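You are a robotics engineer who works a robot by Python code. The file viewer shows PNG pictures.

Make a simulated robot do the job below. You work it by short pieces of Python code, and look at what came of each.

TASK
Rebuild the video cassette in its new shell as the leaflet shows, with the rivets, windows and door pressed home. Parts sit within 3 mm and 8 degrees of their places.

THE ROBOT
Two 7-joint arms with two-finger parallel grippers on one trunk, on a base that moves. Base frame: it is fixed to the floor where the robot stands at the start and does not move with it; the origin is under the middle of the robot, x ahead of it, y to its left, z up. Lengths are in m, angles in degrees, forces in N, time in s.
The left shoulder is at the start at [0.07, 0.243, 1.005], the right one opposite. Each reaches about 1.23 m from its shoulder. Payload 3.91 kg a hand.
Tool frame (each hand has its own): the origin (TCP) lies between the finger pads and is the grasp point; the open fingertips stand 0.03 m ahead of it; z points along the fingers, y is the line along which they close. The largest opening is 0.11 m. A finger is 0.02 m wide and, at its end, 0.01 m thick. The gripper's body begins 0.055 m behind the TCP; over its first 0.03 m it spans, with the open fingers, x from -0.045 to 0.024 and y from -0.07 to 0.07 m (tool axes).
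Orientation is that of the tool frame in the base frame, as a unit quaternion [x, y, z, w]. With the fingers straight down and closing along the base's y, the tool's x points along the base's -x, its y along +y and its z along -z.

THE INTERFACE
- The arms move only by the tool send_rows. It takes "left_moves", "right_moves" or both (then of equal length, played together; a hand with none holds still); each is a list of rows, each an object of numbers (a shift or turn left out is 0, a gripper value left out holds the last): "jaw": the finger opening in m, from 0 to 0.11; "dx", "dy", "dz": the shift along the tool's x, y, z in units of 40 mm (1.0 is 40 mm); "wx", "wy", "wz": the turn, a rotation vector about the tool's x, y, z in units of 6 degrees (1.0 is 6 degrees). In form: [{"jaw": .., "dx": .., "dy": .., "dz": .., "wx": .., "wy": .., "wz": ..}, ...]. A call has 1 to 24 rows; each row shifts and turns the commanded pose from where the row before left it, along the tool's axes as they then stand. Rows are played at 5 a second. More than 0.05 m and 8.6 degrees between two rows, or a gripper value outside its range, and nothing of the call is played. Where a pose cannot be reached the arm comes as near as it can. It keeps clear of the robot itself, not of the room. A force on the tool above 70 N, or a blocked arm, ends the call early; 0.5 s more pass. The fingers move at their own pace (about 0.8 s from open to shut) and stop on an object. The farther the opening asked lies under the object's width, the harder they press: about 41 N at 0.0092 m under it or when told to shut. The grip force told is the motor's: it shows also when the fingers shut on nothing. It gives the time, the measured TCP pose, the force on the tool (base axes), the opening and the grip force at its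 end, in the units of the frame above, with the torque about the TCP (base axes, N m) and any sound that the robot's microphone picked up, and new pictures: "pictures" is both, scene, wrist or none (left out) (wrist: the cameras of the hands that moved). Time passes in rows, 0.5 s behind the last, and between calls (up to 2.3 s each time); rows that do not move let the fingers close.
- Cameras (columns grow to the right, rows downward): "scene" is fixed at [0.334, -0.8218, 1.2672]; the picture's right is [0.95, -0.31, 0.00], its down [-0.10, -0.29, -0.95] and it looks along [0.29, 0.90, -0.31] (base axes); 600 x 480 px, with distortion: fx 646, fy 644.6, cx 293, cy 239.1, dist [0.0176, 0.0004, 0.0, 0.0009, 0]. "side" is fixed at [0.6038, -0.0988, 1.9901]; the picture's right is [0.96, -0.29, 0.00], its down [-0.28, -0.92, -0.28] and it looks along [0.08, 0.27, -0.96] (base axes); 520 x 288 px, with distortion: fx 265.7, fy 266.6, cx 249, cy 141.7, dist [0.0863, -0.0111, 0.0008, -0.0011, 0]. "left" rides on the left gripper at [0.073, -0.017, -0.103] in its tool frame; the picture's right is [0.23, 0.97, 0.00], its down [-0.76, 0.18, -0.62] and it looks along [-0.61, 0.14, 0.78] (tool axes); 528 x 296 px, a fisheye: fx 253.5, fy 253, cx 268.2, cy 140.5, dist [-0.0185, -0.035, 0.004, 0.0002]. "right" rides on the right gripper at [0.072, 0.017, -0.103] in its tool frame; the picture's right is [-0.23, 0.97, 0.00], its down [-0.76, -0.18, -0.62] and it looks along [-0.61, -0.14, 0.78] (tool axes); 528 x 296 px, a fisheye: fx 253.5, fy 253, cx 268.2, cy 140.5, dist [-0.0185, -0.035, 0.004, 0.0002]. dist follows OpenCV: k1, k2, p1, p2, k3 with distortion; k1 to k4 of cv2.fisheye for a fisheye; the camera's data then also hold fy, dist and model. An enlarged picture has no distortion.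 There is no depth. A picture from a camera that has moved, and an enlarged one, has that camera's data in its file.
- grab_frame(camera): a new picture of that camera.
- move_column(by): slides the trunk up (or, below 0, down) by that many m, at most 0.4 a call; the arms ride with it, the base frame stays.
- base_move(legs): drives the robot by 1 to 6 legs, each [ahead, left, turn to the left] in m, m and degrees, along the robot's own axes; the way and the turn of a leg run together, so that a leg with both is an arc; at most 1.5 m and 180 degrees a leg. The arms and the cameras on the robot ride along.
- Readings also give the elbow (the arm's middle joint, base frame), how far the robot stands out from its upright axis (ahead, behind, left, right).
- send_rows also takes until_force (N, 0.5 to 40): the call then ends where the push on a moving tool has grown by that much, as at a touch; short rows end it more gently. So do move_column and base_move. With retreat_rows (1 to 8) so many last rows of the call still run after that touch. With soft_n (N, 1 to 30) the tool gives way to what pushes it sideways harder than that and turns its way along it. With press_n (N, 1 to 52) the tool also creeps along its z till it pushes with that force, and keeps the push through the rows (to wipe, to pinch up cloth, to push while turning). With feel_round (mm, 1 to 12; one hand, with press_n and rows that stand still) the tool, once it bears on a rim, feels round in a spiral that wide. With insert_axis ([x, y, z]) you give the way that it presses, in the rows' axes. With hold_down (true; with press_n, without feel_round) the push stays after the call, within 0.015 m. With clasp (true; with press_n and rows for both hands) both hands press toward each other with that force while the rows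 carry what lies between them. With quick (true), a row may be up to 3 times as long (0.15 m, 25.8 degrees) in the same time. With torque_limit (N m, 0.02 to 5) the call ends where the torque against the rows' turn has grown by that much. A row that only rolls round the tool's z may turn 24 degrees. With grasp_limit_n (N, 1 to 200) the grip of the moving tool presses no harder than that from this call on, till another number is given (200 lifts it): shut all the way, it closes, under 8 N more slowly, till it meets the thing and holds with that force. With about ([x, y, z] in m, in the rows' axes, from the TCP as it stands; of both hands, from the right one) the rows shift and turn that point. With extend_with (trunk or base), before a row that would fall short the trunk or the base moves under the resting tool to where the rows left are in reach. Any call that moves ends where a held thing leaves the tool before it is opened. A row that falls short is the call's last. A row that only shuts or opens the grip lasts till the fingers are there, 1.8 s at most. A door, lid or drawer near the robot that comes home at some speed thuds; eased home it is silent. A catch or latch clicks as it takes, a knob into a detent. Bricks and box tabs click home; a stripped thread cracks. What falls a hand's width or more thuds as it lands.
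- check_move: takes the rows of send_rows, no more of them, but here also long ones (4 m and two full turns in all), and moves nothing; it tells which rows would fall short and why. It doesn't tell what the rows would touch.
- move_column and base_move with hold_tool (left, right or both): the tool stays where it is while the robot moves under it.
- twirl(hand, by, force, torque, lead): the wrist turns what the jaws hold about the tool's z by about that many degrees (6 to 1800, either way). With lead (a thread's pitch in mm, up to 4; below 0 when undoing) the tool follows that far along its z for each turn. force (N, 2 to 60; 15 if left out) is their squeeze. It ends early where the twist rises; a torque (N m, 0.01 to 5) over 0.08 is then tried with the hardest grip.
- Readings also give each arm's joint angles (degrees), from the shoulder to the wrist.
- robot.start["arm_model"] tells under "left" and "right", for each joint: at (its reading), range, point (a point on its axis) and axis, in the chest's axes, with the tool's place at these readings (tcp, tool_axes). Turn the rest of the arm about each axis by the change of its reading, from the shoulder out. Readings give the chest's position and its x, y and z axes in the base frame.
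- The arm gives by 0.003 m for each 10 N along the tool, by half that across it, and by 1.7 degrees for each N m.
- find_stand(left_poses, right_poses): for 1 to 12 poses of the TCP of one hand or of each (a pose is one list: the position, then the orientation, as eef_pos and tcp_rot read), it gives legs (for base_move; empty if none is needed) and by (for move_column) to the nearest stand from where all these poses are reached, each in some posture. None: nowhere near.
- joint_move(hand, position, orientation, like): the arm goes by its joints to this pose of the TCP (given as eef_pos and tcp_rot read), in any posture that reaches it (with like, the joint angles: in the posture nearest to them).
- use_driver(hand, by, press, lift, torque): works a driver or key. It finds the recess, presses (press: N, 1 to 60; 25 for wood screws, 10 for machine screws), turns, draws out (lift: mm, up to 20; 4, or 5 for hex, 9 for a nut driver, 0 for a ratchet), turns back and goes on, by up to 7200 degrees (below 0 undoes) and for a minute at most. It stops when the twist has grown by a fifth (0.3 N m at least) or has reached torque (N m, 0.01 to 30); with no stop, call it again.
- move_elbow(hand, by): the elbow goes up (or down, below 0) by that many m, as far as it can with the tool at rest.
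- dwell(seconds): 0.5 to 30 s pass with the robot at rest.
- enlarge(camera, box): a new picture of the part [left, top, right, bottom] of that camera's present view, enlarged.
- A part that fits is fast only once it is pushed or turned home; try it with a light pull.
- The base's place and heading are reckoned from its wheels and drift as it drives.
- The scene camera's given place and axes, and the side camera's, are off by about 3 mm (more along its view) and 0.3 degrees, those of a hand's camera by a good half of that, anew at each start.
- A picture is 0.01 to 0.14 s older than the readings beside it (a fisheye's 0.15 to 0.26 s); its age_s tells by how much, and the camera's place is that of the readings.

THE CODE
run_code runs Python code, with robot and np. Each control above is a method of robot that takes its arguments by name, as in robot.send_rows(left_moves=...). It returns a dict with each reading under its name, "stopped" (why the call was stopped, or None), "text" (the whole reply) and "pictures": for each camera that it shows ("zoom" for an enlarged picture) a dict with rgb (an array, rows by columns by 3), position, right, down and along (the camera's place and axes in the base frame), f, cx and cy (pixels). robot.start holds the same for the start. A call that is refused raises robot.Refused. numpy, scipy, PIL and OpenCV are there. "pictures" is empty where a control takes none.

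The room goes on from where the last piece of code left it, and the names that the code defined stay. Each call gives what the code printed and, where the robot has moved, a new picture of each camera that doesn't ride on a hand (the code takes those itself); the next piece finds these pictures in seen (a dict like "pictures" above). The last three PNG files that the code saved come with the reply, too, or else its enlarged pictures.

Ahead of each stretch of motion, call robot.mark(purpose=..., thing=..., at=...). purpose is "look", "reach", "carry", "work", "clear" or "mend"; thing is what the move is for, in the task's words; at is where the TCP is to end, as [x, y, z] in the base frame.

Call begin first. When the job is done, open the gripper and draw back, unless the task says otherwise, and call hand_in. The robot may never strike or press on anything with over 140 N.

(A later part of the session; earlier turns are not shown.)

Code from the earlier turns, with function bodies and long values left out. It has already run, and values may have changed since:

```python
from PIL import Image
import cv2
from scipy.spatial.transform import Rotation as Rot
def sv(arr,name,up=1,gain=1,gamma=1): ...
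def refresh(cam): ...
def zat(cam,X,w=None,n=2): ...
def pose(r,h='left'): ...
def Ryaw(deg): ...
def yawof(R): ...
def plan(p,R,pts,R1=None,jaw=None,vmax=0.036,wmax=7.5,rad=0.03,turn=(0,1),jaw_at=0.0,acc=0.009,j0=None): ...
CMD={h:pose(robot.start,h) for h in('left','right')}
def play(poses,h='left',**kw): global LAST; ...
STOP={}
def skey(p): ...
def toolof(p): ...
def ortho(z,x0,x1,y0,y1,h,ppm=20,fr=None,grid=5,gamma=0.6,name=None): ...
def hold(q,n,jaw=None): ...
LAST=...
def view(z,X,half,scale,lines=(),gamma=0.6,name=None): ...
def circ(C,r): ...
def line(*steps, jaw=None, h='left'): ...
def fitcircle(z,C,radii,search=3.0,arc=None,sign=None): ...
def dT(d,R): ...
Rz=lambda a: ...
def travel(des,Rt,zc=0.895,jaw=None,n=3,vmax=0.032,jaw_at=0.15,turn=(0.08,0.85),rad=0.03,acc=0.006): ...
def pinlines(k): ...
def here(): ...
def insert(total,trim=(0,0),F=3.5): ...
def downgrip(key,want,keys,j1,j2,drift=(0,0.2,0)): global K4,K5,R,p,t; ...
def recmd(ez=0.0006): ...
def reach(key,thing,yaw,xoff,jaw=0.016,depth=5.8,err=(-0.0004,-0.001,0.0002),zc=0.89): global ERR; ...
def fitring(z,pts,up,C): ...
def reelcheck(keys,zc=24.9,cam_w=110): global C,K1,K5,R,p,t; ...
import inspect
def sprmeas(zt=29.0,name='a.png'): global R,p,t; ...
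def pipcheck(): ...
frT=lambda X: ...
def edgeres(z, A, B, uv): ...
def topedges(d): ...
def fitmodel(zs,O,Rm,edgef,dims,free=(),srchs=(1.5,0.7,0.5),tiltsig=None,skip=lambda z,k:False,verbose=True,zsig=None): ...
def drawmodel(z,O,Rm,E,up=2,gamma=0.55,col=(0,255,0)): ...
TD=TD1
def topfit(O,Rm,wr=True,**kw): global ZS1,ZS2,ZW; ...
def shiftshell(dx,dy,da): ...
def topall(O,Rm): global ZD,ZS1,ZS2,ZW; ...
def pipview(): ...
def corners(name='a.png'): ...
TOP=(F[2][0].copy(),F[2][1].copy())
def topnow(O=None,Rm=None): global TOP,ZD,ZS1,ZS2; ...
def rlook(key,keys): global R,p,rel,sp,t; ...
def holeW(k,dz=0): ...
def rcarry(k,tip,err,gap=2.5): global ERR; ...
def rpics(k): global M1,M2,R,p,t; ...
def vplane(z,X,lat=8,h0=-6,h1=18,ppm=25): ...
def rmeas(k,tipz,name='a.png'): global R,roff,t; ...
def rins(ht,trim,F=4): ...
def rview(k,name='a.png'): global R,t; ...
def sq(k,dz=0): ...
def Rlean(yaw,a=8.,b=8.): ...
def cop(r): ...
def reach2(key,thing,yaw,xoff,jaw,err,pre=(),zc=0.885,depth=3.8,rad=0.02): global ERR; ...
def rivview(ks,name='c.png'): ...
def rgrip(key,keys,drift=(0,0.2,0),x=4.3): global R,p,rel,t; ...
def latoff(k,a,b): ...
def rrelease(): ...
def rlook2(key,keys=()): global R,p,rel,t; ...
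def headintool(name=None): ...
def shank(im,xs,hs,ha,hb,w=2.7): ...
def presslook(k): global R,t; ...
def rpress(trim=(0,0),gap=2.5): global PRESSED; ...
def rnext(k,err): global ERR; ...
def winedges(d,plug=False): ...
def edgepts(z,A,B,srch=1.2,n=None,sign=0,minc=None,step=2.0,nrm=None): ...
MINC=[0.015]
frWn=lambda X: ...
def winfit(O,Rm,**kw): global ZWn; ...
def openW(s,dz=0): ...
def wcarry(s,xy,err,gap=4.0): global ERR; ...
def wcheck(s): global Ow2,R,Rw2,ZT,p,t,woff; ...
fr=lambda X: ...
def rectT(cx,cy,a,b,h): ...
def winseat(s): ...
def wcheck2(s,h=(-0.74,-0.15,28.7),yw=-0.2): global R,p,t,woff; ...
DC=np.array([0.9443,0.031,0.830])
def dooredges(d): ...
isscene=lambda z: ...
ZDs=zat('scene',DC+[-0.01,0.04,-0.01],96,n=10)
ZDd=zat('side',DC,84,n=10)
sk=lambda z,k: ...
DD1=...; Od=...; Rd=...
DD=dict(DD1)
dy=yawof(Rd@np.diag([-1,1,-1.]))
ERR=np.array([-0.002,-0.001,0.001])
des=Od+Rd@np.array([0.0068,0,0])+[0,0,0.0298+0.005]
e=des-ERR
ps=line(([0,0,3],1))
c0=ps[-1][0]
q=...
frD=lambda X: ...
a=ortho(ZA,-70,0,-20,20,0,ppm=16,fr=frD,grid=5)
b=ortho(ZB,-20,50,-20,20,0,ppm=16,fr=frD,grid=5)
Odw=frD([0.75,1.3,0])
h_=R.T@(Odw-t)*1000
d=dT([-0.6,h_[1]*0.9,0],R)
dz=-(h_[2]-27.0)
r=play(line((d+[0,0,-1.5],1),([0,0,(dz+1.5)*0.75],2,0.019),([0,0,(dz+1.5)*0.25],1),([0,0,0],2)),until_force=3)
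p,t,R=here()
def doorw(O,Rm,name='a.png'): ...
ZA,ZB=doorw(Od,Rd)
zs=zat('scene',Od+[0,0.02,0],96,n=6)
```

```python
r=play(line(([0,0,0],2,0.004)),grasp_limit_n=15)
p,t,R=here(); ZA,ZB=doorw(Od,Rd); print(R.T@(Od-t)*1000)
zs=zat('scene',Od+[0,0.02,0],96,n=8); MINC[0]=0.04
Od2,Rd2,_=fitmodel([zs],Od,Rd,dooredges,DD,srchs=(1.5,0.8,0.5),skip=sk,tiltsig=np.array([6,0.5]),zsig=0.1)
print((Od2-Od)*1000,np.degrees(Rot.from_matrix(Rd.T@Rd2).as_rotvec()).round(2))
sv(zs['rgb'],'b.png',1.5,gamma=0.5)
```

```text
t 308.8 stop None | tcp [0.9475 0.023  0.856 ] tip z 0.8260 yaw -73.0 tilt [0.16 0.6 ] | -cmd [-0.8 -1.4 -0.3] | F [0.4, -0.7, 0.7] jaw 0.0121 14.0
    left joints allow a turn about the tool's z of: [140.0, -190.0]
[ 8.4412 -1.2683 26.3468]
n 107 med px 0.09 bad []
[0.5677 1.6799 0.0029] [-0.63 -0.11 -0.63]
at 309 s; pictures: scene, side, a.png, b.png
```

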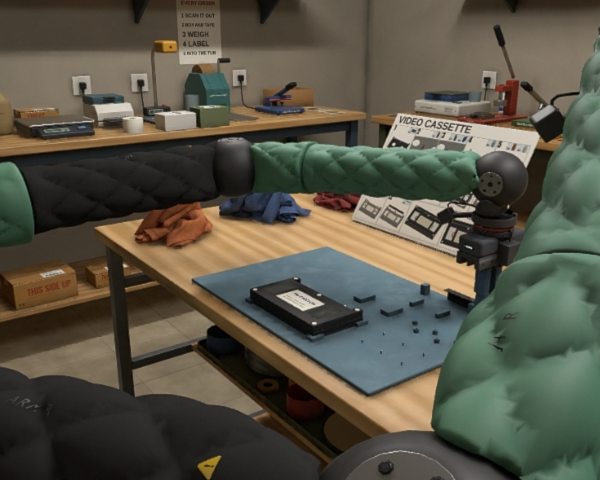

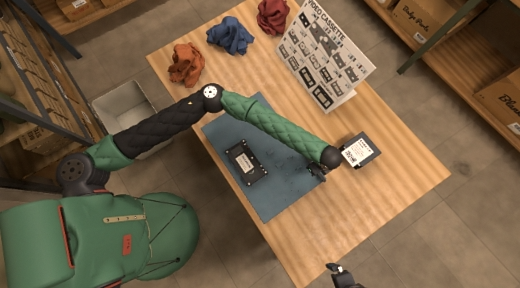

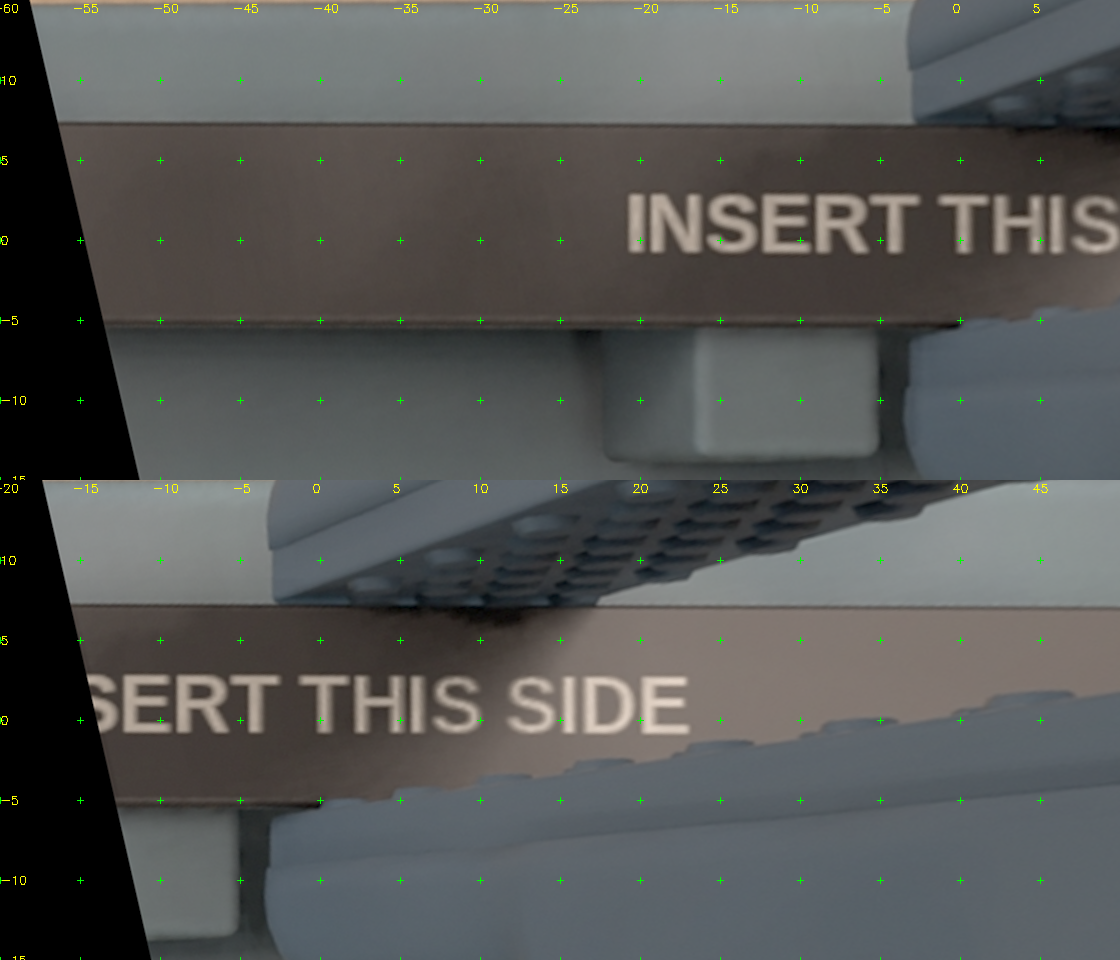

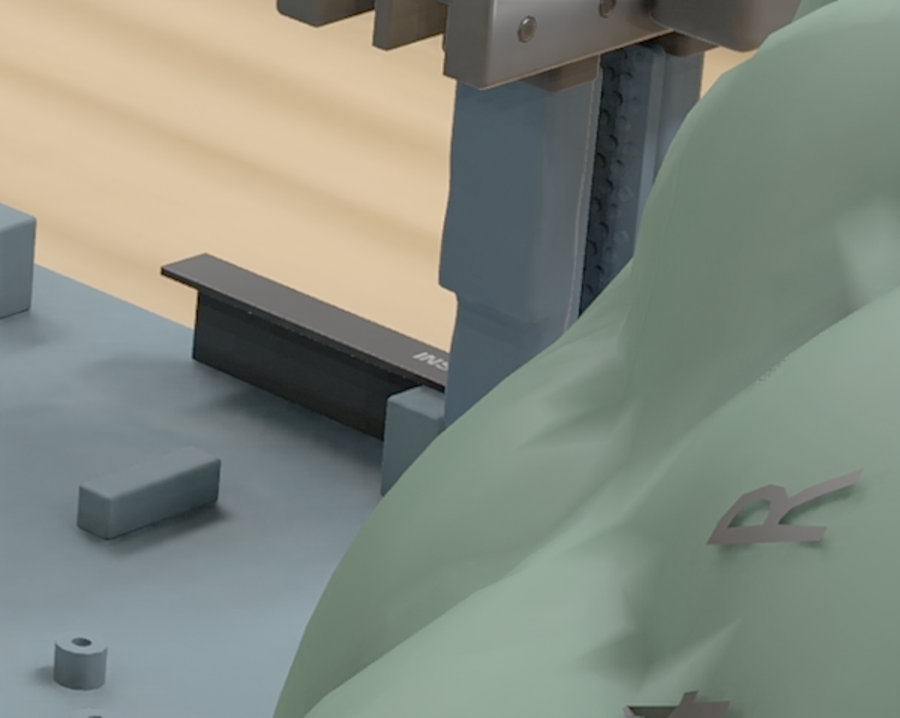

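```python
HD=np.array([7.3,-0.25,26.5])/1000
ERR=np.array([-0.0015,-0.0012,0.0])
Rt=Ryaw(yawof(TOP[1]@np.diag([-1.,1,-1])))
frTop=lambda X:TOP[0]+np.array(X,float)@TOP[1].T/1000
des=frTop([0,45.7,21.7+3.5])-Rt@HD
robot.mark(purpose='carry',thing='door',at=list(des-[0,0,0.022]))
r=travel(des,Rt,zc=0.905,rad=0.016,vmax=0.028,acc=0.005)
p,t,R=here(); refresh('scene'); refresh('side'); sv(p['rgb'],'b.png',2,gamma=0.6)
z=zat('scene',frTop([0,45,10]),120,n=4); sv(z['rgb'],'a.png',2.3,gamma=0.5)
z=zat('side',frTop([0,45,10]),84,n=4); sv(z['rgb'],'c.png',2.3,gamma=0.5)
```

```text
t 313.0 stop None | tcp [0.7103 0.1444 0.8839] tip z 0.8539 yaw -72.6 tilt [0.3  0.21] | -cmd [-2.1 -1.4 -0.9] | F [0.2, -0.1, -0.4] jaw 0.012 13.2
    left joints allow a turn about the tool's z of: [160.0, -170.0]
at 313 s; pictures: scene, side, b.png, a.png, c.png
```

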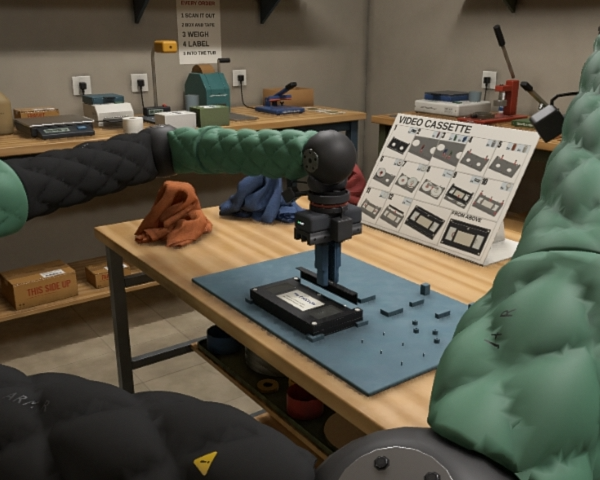

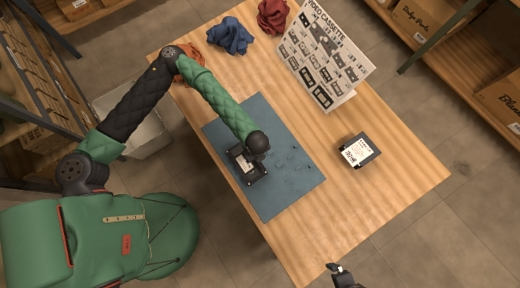

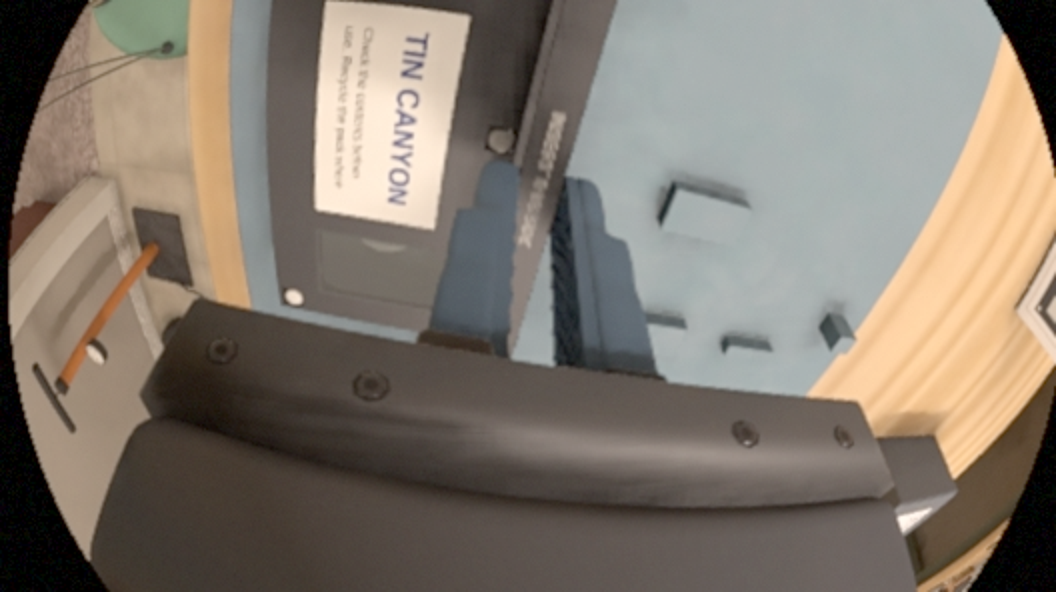

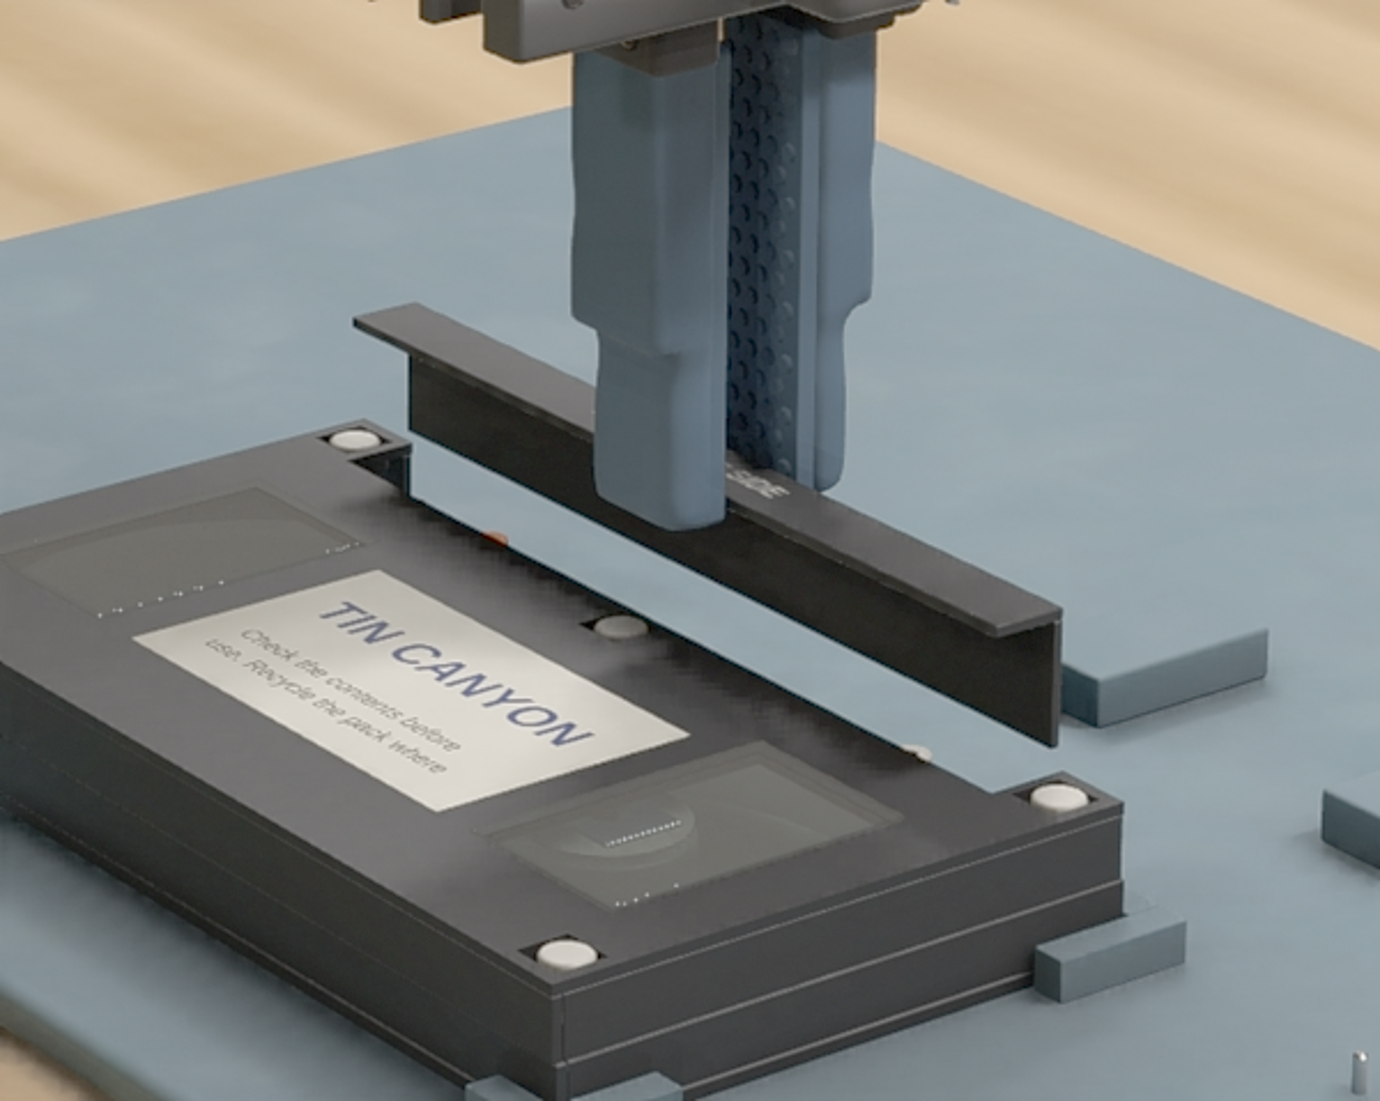

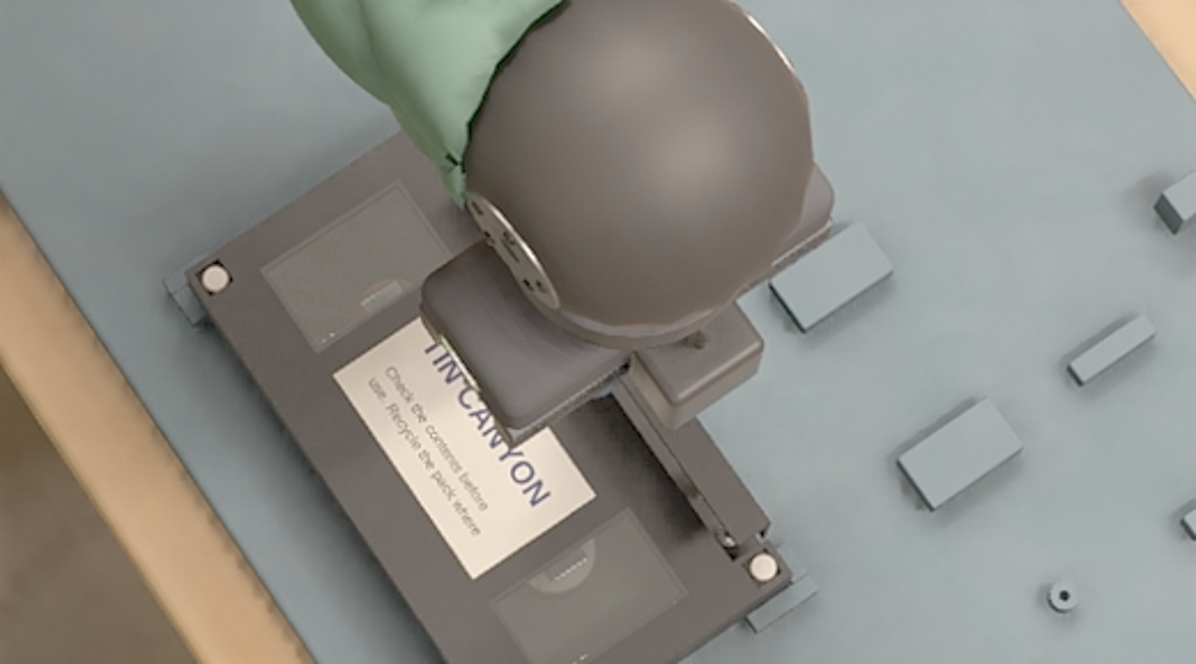

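```python
def locate_top(views=((0,-5,110),(-30,0,90),(30,0,90),(50,-20,90),(0,-40,90),(0,28,60),(-35,30,70))):
    global t,R
    fr=lambda X:TOP[0]+TOP[1]@np.array(X,float)/1000
    ZT=[zat('left',fr([a,b,0]),w) for a,b,w in views]; MINC[0]=0.04
    Ot,Rt_,_=fitmodel(ZT,*TOP,topedges,TD,srchs=(2,1,0.5),tiltsig=0.12,skip=lambda z,k:k[0]=='w' or k.startswith(('ear','notch')))
    k=skey(ZT[0]); d=STOP[k]; Rc=TOP[1]@Rt_.T; o=np.array(ZT[0]['position'])+d[:3]; o2=TOP[0]+Rc@(o-Ot)
    STOP[k]=np.r_[o2-ZT[0]['position'],Rot.from_matrix(Rc@Rot.from_rotvec(d[3:]).as_matrix()).as_rotvec()]
    t,R=toolof(ZT[0]); print('tool in top',(TOP[1].T@(t-TOP[0])*1000).round(2),'-read',((t-pose(LAST)[0])*1000).round(1))
def dooredges(d):
    E={}
    def seg(k,a,b,nr,sg=0): E[k]=(np.array(a,float),np.array(b,float),np.array(nr,float),sg)
    L,w,th,H,pt=[d[k] for k in('L','w','th','H','pt')]
    seg('near',(-L+1,-w,0),(L-1,-w,0),(0,-1,0)); seg('far',(-L+1,w,0),(L-1,w,0),(0,1,0)); seg('left',(-L,-w+1,0),(-L,w-1,0),(-1,0,0)); seg('right',(L,-w+1,0),(L,w-1,0),(1,0,0))
    seg('s_under',(-L+1,-w,-th),(-L+8,-w,-th),(0,0,-1)); seg('s_lv',(-L,w-pt,-9),(-L,w-pt,-H+1),(-1,0,0)); seg('s_foot',(-L+1,w-pt,-H),(L-1,w-pt,-H),(0,0,-1))
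    seg('s_rv',(L,w,-1),(L,w,-H+1),(0,1,0))
    return E
def doorfit(O,Rm,free=(),skipk=(),show=True):
    global ZDa,ZDb,ZDd,ZDw
    fr=lambda X:O+np.array(X,float)@Rm.T/1000
    ZDa=zat('scene',fr([-45,0,-10]),96,n=8); ZDb=zat('scene',fr([45,0,-10]),96,n=8); ZDd=zat('side',fr([50,0,0]),84,n=10)
    ZDw=[zat('left',fr([-35,0,0]),90,n=3),zat('left',fr([-10,0,0]),70,n=3),zat('left',fr([40,0,0]),70,n=3)]
    MINC[0]=0.03
    sk=lambda z,k:(k.startswith('s_') and not isscene(z)) or (z['cam']=='left' and k in('left','right')) or (z['cam']=='side' and k in('left','near')) or k in skipk
    O,Rm,D_=fitmodel([ZDa,ZDb,ZDd]+ZDw,O,Rm,dooredges,DD,free=free,srchs=(1.5,0.8,0.5,0.4),skip=sk)
    loc=lambda X:(TOP[1].T@(O+Rm@np.array(X)/1000-TOP[0])*1000).round(2)
    print('door in top',loc([0,0,0]),'rot',np.degrees(Rot.from_matrix(TOP[1].T@Rm).as_rotvec()).round(2),'in tool',(R.T@(O-t)*1000).round(2),{k:round(float(D_[k]),2) for k in free})
    print('feet (outer corners)',loc([-D_['L'],D_['w'],-D_['H']]),loc([D_['L'],D_['w'],-D_['H']]))
    E=dooredges(D_); Ls=[(np.array([O+Rm@a/1000,O+Rm@b/1000]),(0,255,0)) for a,b,_,_ in E.values()]
    fr=lambda X:O+np.array(X,float)@Rm.T/1000
    Image.fromarray(np.hstack([view(ZDa,fr([-79,0,-13]),70,3.4,Ls,gamma=0.45),view(ZDb,fr([79,0,-13]),70,3.4,Ls,gamma=0.45),view(ZDd,fr([79,0,-5]),35,6.8,Ls[:4],gamma=0.45)])).save('a.png')
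    return O,Rm,D_
MINC[0]=0.06; topnow(); locate_top()
Od3,Rd3,D3=doorfit(t+R@HD,R@np.diag([-1.,1,-1]),free=['L','w','H','pt'])
```

```text
n 1151 med px 0.13 bad []
top S [-0.09 -0.27 22.16] rot [-0.    0.02 -0.18]
n 556 med px 0.14 bad []
tool in top [ 7.06 45.2  51.67] -read [-0.2  0.1  0.8]
n 589 med px 0.1 bad []
door in top [ 0.32 44.97 25.04] rot [-1.69 -0.24  0.03] in tool [ 6.79 -0.31 26.61] {'L': 79.16, 'w': 6.43, 'H': 21.59, 'pt': 1.48}
feet (outer corners) [-78.75  50.71   2.94] [79.57 50.82  3.6 ]
at 313 s; pictures: a.png
```

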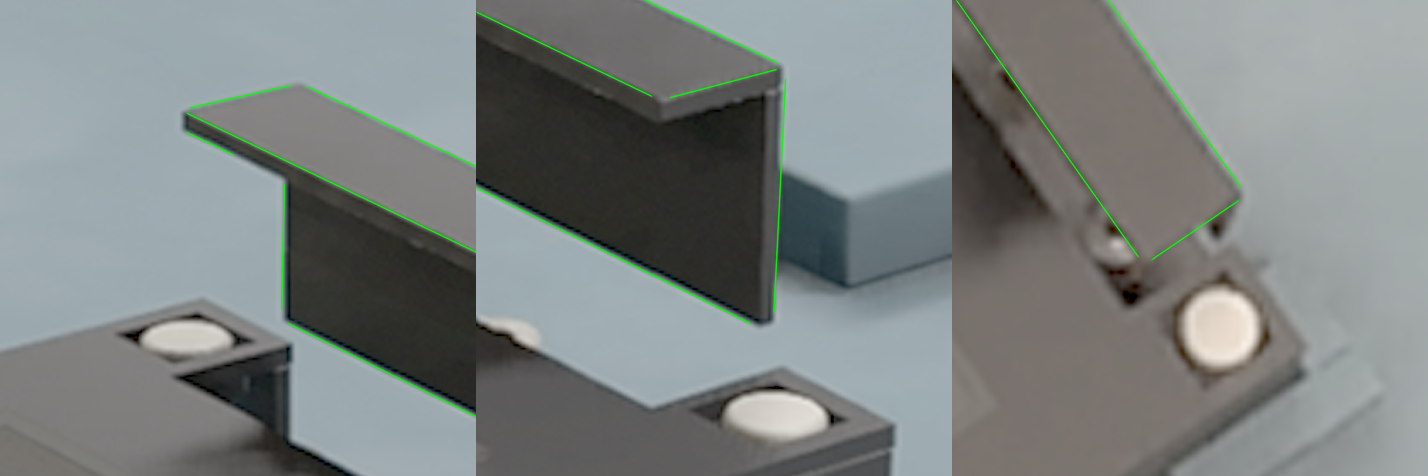

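```python
DD.update(L=79.2,w=6.35,H=21.6,pt=1.55)
ims=[]
for k,cam in (('m','left'),('nr','left'),('nl','side'),('fr','side'),('nr','side')):
    z=zat(cam,holeW(k),44 if cam=='left' else 84,n=4); X,uv,sc=fitcircle(z,holeW(k,-0.4),[4.05],1.2,sign=[-1]); print(k,cam,(TOP[1].T@(X-holeW(k))*1000).round(2),round(sc,2))
    half=0.008*z['f']/np.linalg.norm(X-z['position']); ims.append(cv2.resize(view(z,X,half,140/half,[(circ(X,4.05),(0,255,0)),(sq(k),(255,255,0))],gamma=0.5),(280,280)))
Image.fromarray(np.hstack(ims)).save('a.png')
```

```text
m left [ 0.05  0.19 -0.4 ] 0.49
nr left [ 0.67  0.5  -0.4 ] 0.51
nl side [-0.09  0.11 -0.4 ] 0.36
fr side [-0.09  0.88 -0.4 ] 0.38
nr side [ 0.14  0.51 -0.4 ] 0.38
at 313 s; pictures: a.png
```

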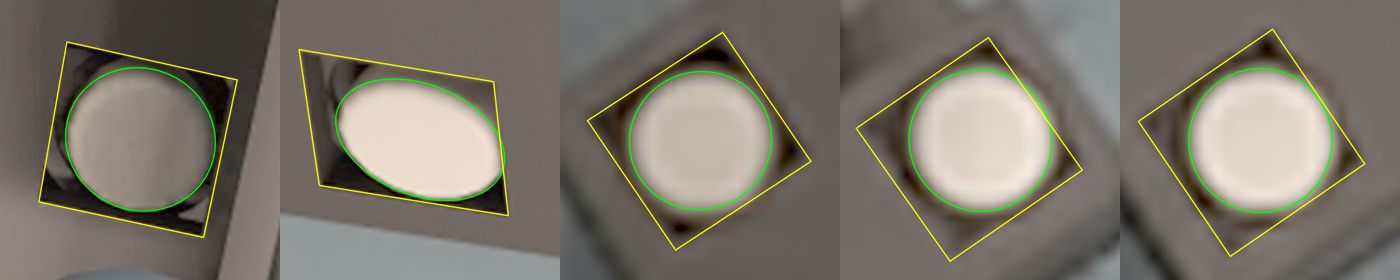

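```python
def movedoor(shift,rot,rows=2,still=2,**kw):
    # shift (mm) and turn (deg) of the door's top centre, in the top shell's axes
    c0,R0=CMD['left']; hd=R.T@(Od3-t); piv=c0+R0@hd; ps=[]
    for k in range(1,rows+1):
        Q=Rot.from_rotvec(TOP[1]@np.radians(rot)*k/rows).as_matrix(); R1=Q@R0
        ps.append((piv+TOP[1]@np.array(shift)*k/rows/1000-R1@hd,R1,None))
    return play(ps+hold(ps[-1],still),**kw)
r=movedoor([-0.3,0.85,-1.4],[1.6,0.2,0],until_force=3)
HDr=(R.T@(Od3-t),R.T@Rd3)
def doorlook():
    global p,t,R,Od3,Rd3
    p,t,R=here(); refresh('scene'); refresh('side'); MINC[0]=0.06; topnow(); locate_top()
    Od3,Rd3,_=doorfit(t+R@HDr[0],R@HDr[1])
doorlook()
```

```text
t 314.0 stop None | tcp [0.7098 0.1441 0.8825] tip z 0.8525 yaw -72.9 tilt [1.8  1.09] | -cmd [-2.6 -1.9 -0.8] | F [-0.2, 0.6, 0.2] jaw 0.012 13.7
    left joints allow a turn about the tool's z of: [160.0, -170.0]
n 1138 med px 0.14 bad [('s', 'wiL', 1.1), ('s', 'wnR', 1.6)]
top S [-0.06 -0.28 22.17] rot [-0.01  0.02 -0.18]
n 533 med px 0.16 bad []
tool in top [ 7.4  44.67 50.23] -read [-0.1 -0.1  0.8]
n 582 med px 0.2 bad [('l', 'near', 1.0), ('l', 'near', 1.3), ('l', 'near', 1.1)]
door in top [ 0.02 45.27 23.77] rot [ 0.54  0.2  -0.05] in tool [ 7.2  -0.32 26.51] {}
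feet (outer corners) [-79.25  51.89   2.51] [79.15 51.76  1.95]
at 314 s; pictures: scene, side, a.png
```

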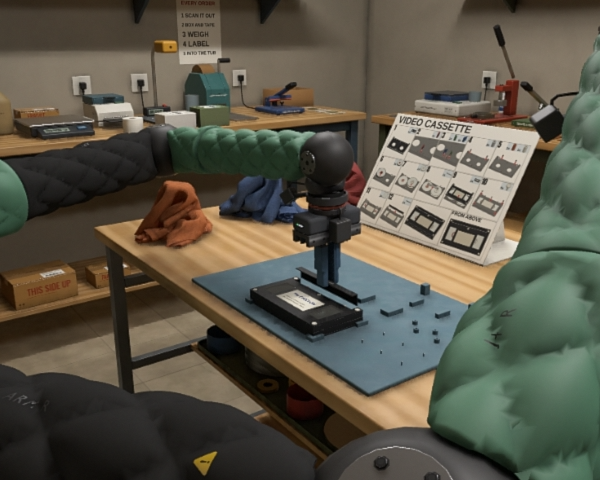

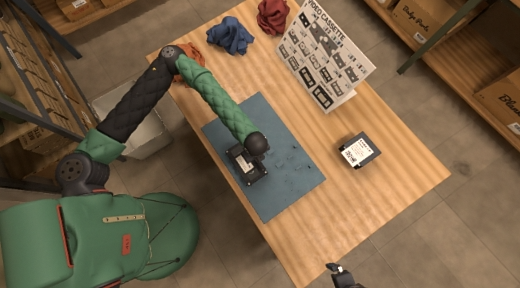

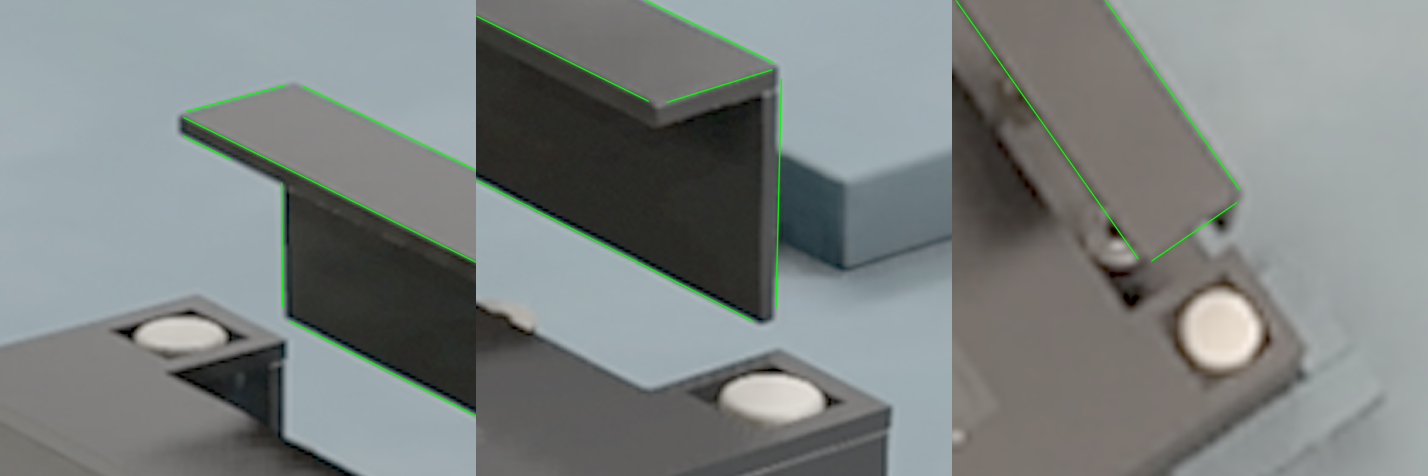

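```python
r=play(line(([0,0,-4.0],3),([0,0,-12.5],5),([0,0,-2.6],2),([0,0,0],2)),until_force=3)
if r['stopped']: recmd(0.0)
p,t,R=here(); refresh('scene'); refresh('side'); MINC[0]=0.06; topnow(); locate_top()
Od3,Rd3=t+R@HDr[0],R@HDr[1]
print('door by hand',(TOP[1].T@(Od3-TOP[0])*1000).round(2))
Od3,Rd3,_=doorfit(Od3,Rd3,skipk=('s_foot','s_lv','s_rv'))
z=zat('scene',frTop([0,45,0]),110,n=4); sv(z['rgb'],'b.png',2.2,gamma=0.5)
```

```text
t 316.6 stop None | tcp [0.7104 0.1436 0.8644] tip z 0.8344 yaw -72.8 tilt [1.73 1.  ] | -cmd [-2.  -2.4  0.2] | F [0.3, 0.5, -0.9] jaw 0.012 13.9
    left joints allow a turn about the tool's z of: [160.0, -170.0]
n 1002 med px 0.15 bad [('s', 'wiL', 1.5), ('s', 'wnL', -2.0), ('s', 'wnR', 1.7)]
top S [-0.19 -0.24 22.19] rot [-0.02  0.02 -0.06]
n 406 med px 0.07 bad []
tool in top [ 8.2  45.07 30.84] -read [-0.1 -0.1 -0.5]
door by hand [ 1.18 45.68  4.29]
n 406 med px 0.39 bad [('l', 'near', -1.7), ('l', 'near', -2.7)]
door in top [ 0.79 45.69  4.8 ] rot [-0.64  0.17 -0.3 ] in tool [ 7.19 -0.27 26.11] {}
feet (outer corners) [-78.44  52.22 -16.64] [ 79.96  51.38 -17.1 ]
at 317 s; pictures: scene, side, a.png, b.png
```

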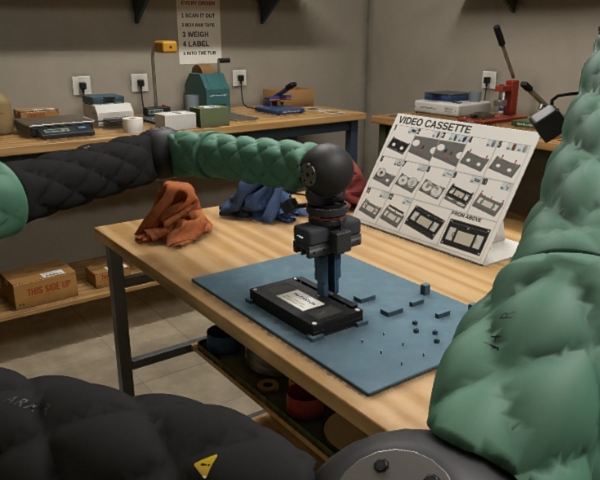

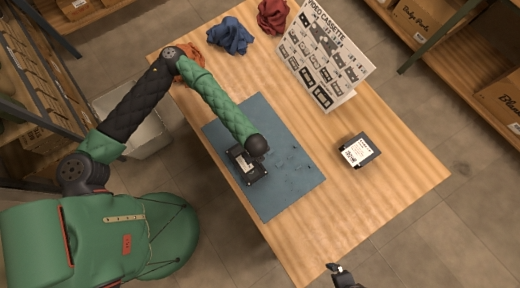

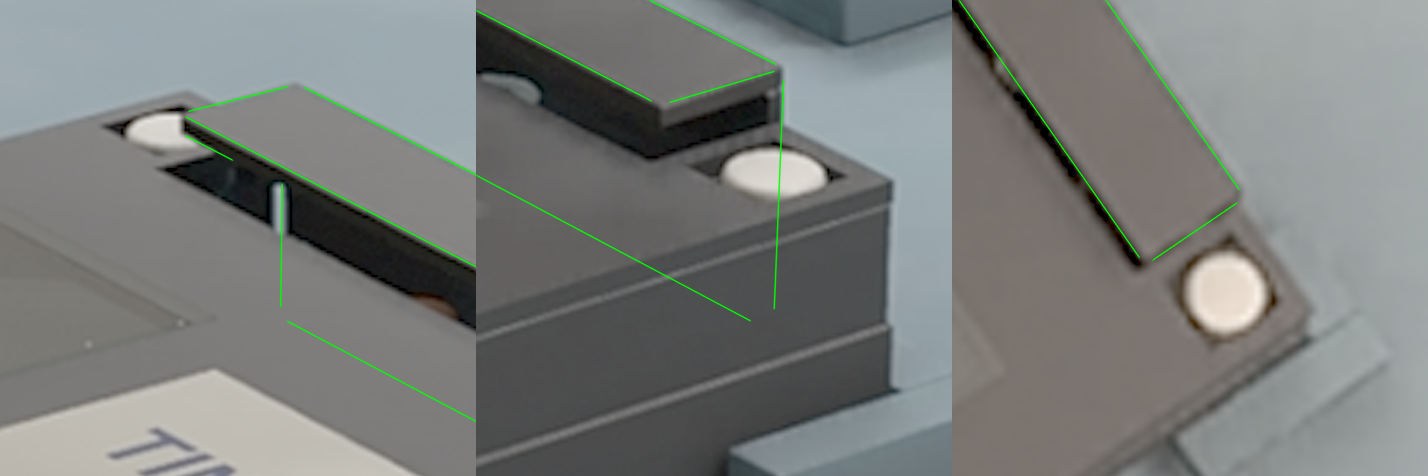

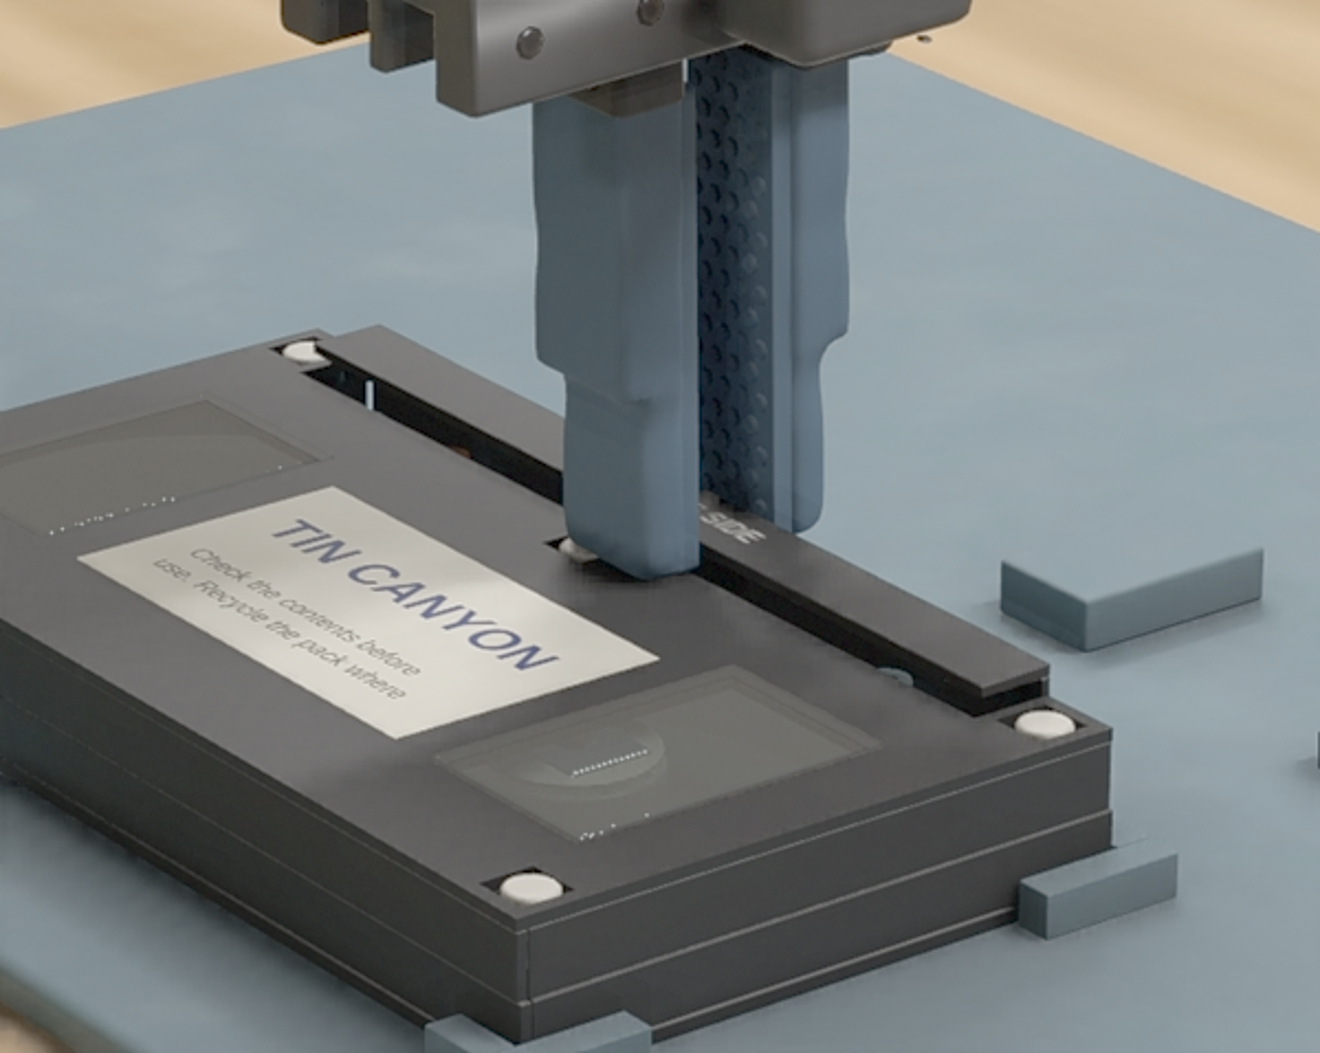

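```python
r=play(line(([-0.7,-0.6,-0.5],1),([0,0,-0.6],1),([0,0,0],2)),until_force=3)
if r['stopped']: recmd(0.0)
p,t,R=here(); refresh('scene'); refresh('side'); MINC[0]=0.06; topnow(); locate_top()
HDr=(np.array([7.2,-0.3,26.3])/1000,HDr[1])
Od3,Rd3=t+R@HDr[0],R@HDr[1]
print('door by hand',(TOP[1].T@(Od3-TOP[0])*1000).round(2),np.degrees(Rot.from_matrix(TOP[1].T@Rd3).as_rotvec()).round(2))
Od3,Rd3,_=doorfit(Od3,Rd3,skipk=('s_foot','s_lv','s_rv'))
```

```text
t 317.6 stop None | tcp [0.7097 0.144  0.8639] tip z 0.8339 yaw -72.8 tilt [1.64 1.07] | -cmd [-1.9 -2.5  0.8] | F [0.7, -0.9, 1.5] jaw 0.012 13.9
    left joints allow a turn about the tool's z of: [160.0, -170.0]
n 996 med px 0.15 bad [('s', 'wiL', 1.6), ('s', 'woR', 1.9), ('s', 'wnR', 1.5)]
top S [-0.26 -0.18 22.19] rot [-0.01  0.02 -0.02]
n 409 med px 0.08 bad []
tool in top [ 7.37 44.53 30.83] -read [-0.2  0.3  0. ]
door by hand [-0.03 45.17  4.59] [ 0.09  0.32 -0.24]
n 404 med px 0.37 bad [('l', 'near', -1.4), ('l', 'near', -2.4)]
door in top [-0.25 45.25  4.61] rot [-0.66  0.13 -0.35] in tool [ 7.43 -0.22 26.28] {}
feet (outer corners) [-79.47  51.83 -16.88] [ 78.93  50.87 -17.24]
at 318 s; pictures: scene, side, a.png
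```

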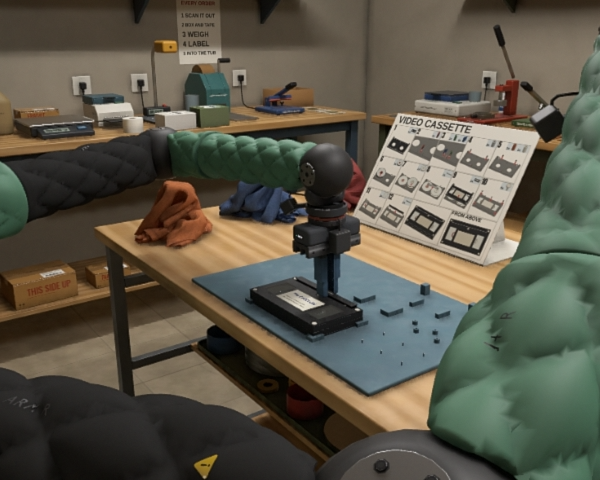

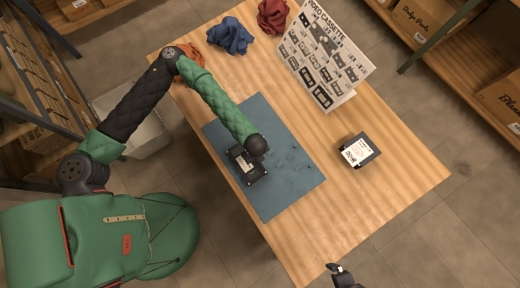

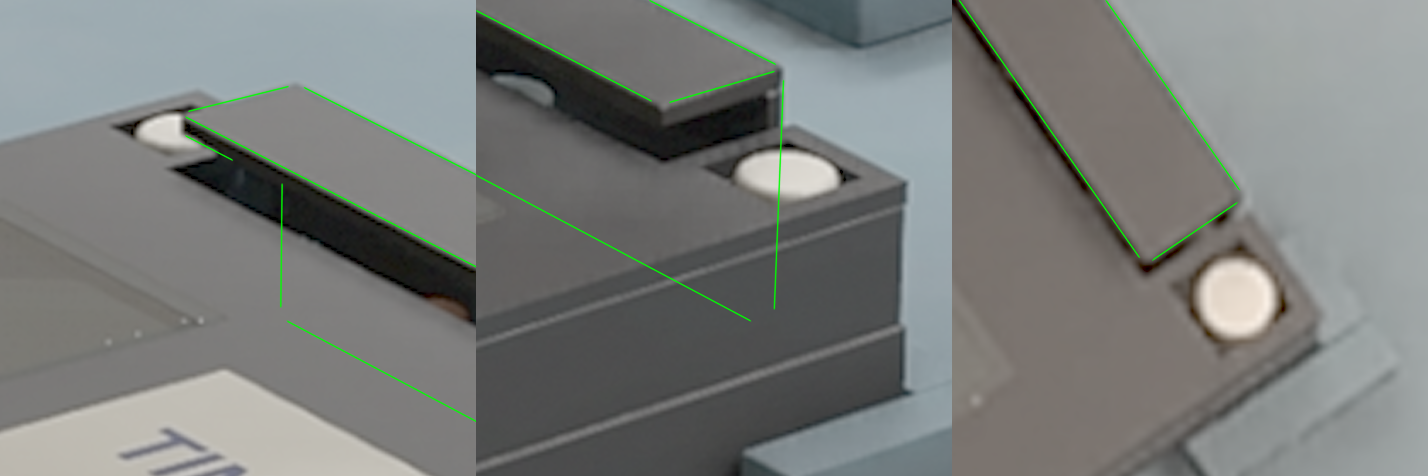

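```python
robot.mark(purpose='work',thing='door',at=list(frTop([0,52.5,29.8])))
r=play(line(([0,0,0.5],1,0.018),([0,0,0],2,0.018),([0,0,3.5],1),([0,0,0],1)),grasp_limit_n=200)
p,t,R=here(); refresh('scene'); refresh('side'); MINC[0]=0.06; topnow(); locate_top()
Od3,Rd3,_=doorfit(frTop([0,45.0,0]),TOP[1],skipk=('s_foot','s_lv','s_rv','s_under'))
z=zat('scene',frTop([0,45,0]),110,n=4); sv(z['rgb'],'b.png',2.2,gamma=0.5)
z=zat('left',frTop([-15,45,0]),90,n=4); sv(z['rgb'],'c.png',1.6,gamma=0.5)
```

```text
t 319.0 stop None | tcp [0.7085 0.1442 0.8661] tip z 0.8361 yaw -72.7 tilt [1.67 0.91] | -cmd [-3.1 -2.3 -1. ] | F [-0.1, 0.2, -0.8] jaw 0.018 0.0
    left joints allow a turn about the tool's z of: [160.0, -170.0]
n 988 med px 0.15 bad [('s', 'notch', -1.6), ('s', 'wiL', 1.7), ('s', 'wnR', 1.5)]
top S [-0.34 -0.4  22.19] rot [-0.01  0.03  0.09]
n 407 med px 0.09 bad []
tool in top [ 6.87 44.51 32.42] -read [ 0.6  0.7 -0.6]
n 308 med px 0.55 bad [('s', 'right', 1.4), ('l', 'near', 1.5), ('l', 'far', -1.3), ('l', 'near', 2.3)]
door in top [ 1.19 44.49 -0.45] rot [ 4.79  0.3  -0.05] in tool [ 5.4  -1.13 32.9 ] {}
feet (outer corners) [-78.11  52.67 -21.03] [ 80.28  52.57 -21.86]
at 319 s; pictures: scene, side, a.png, b.png, c.png
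```

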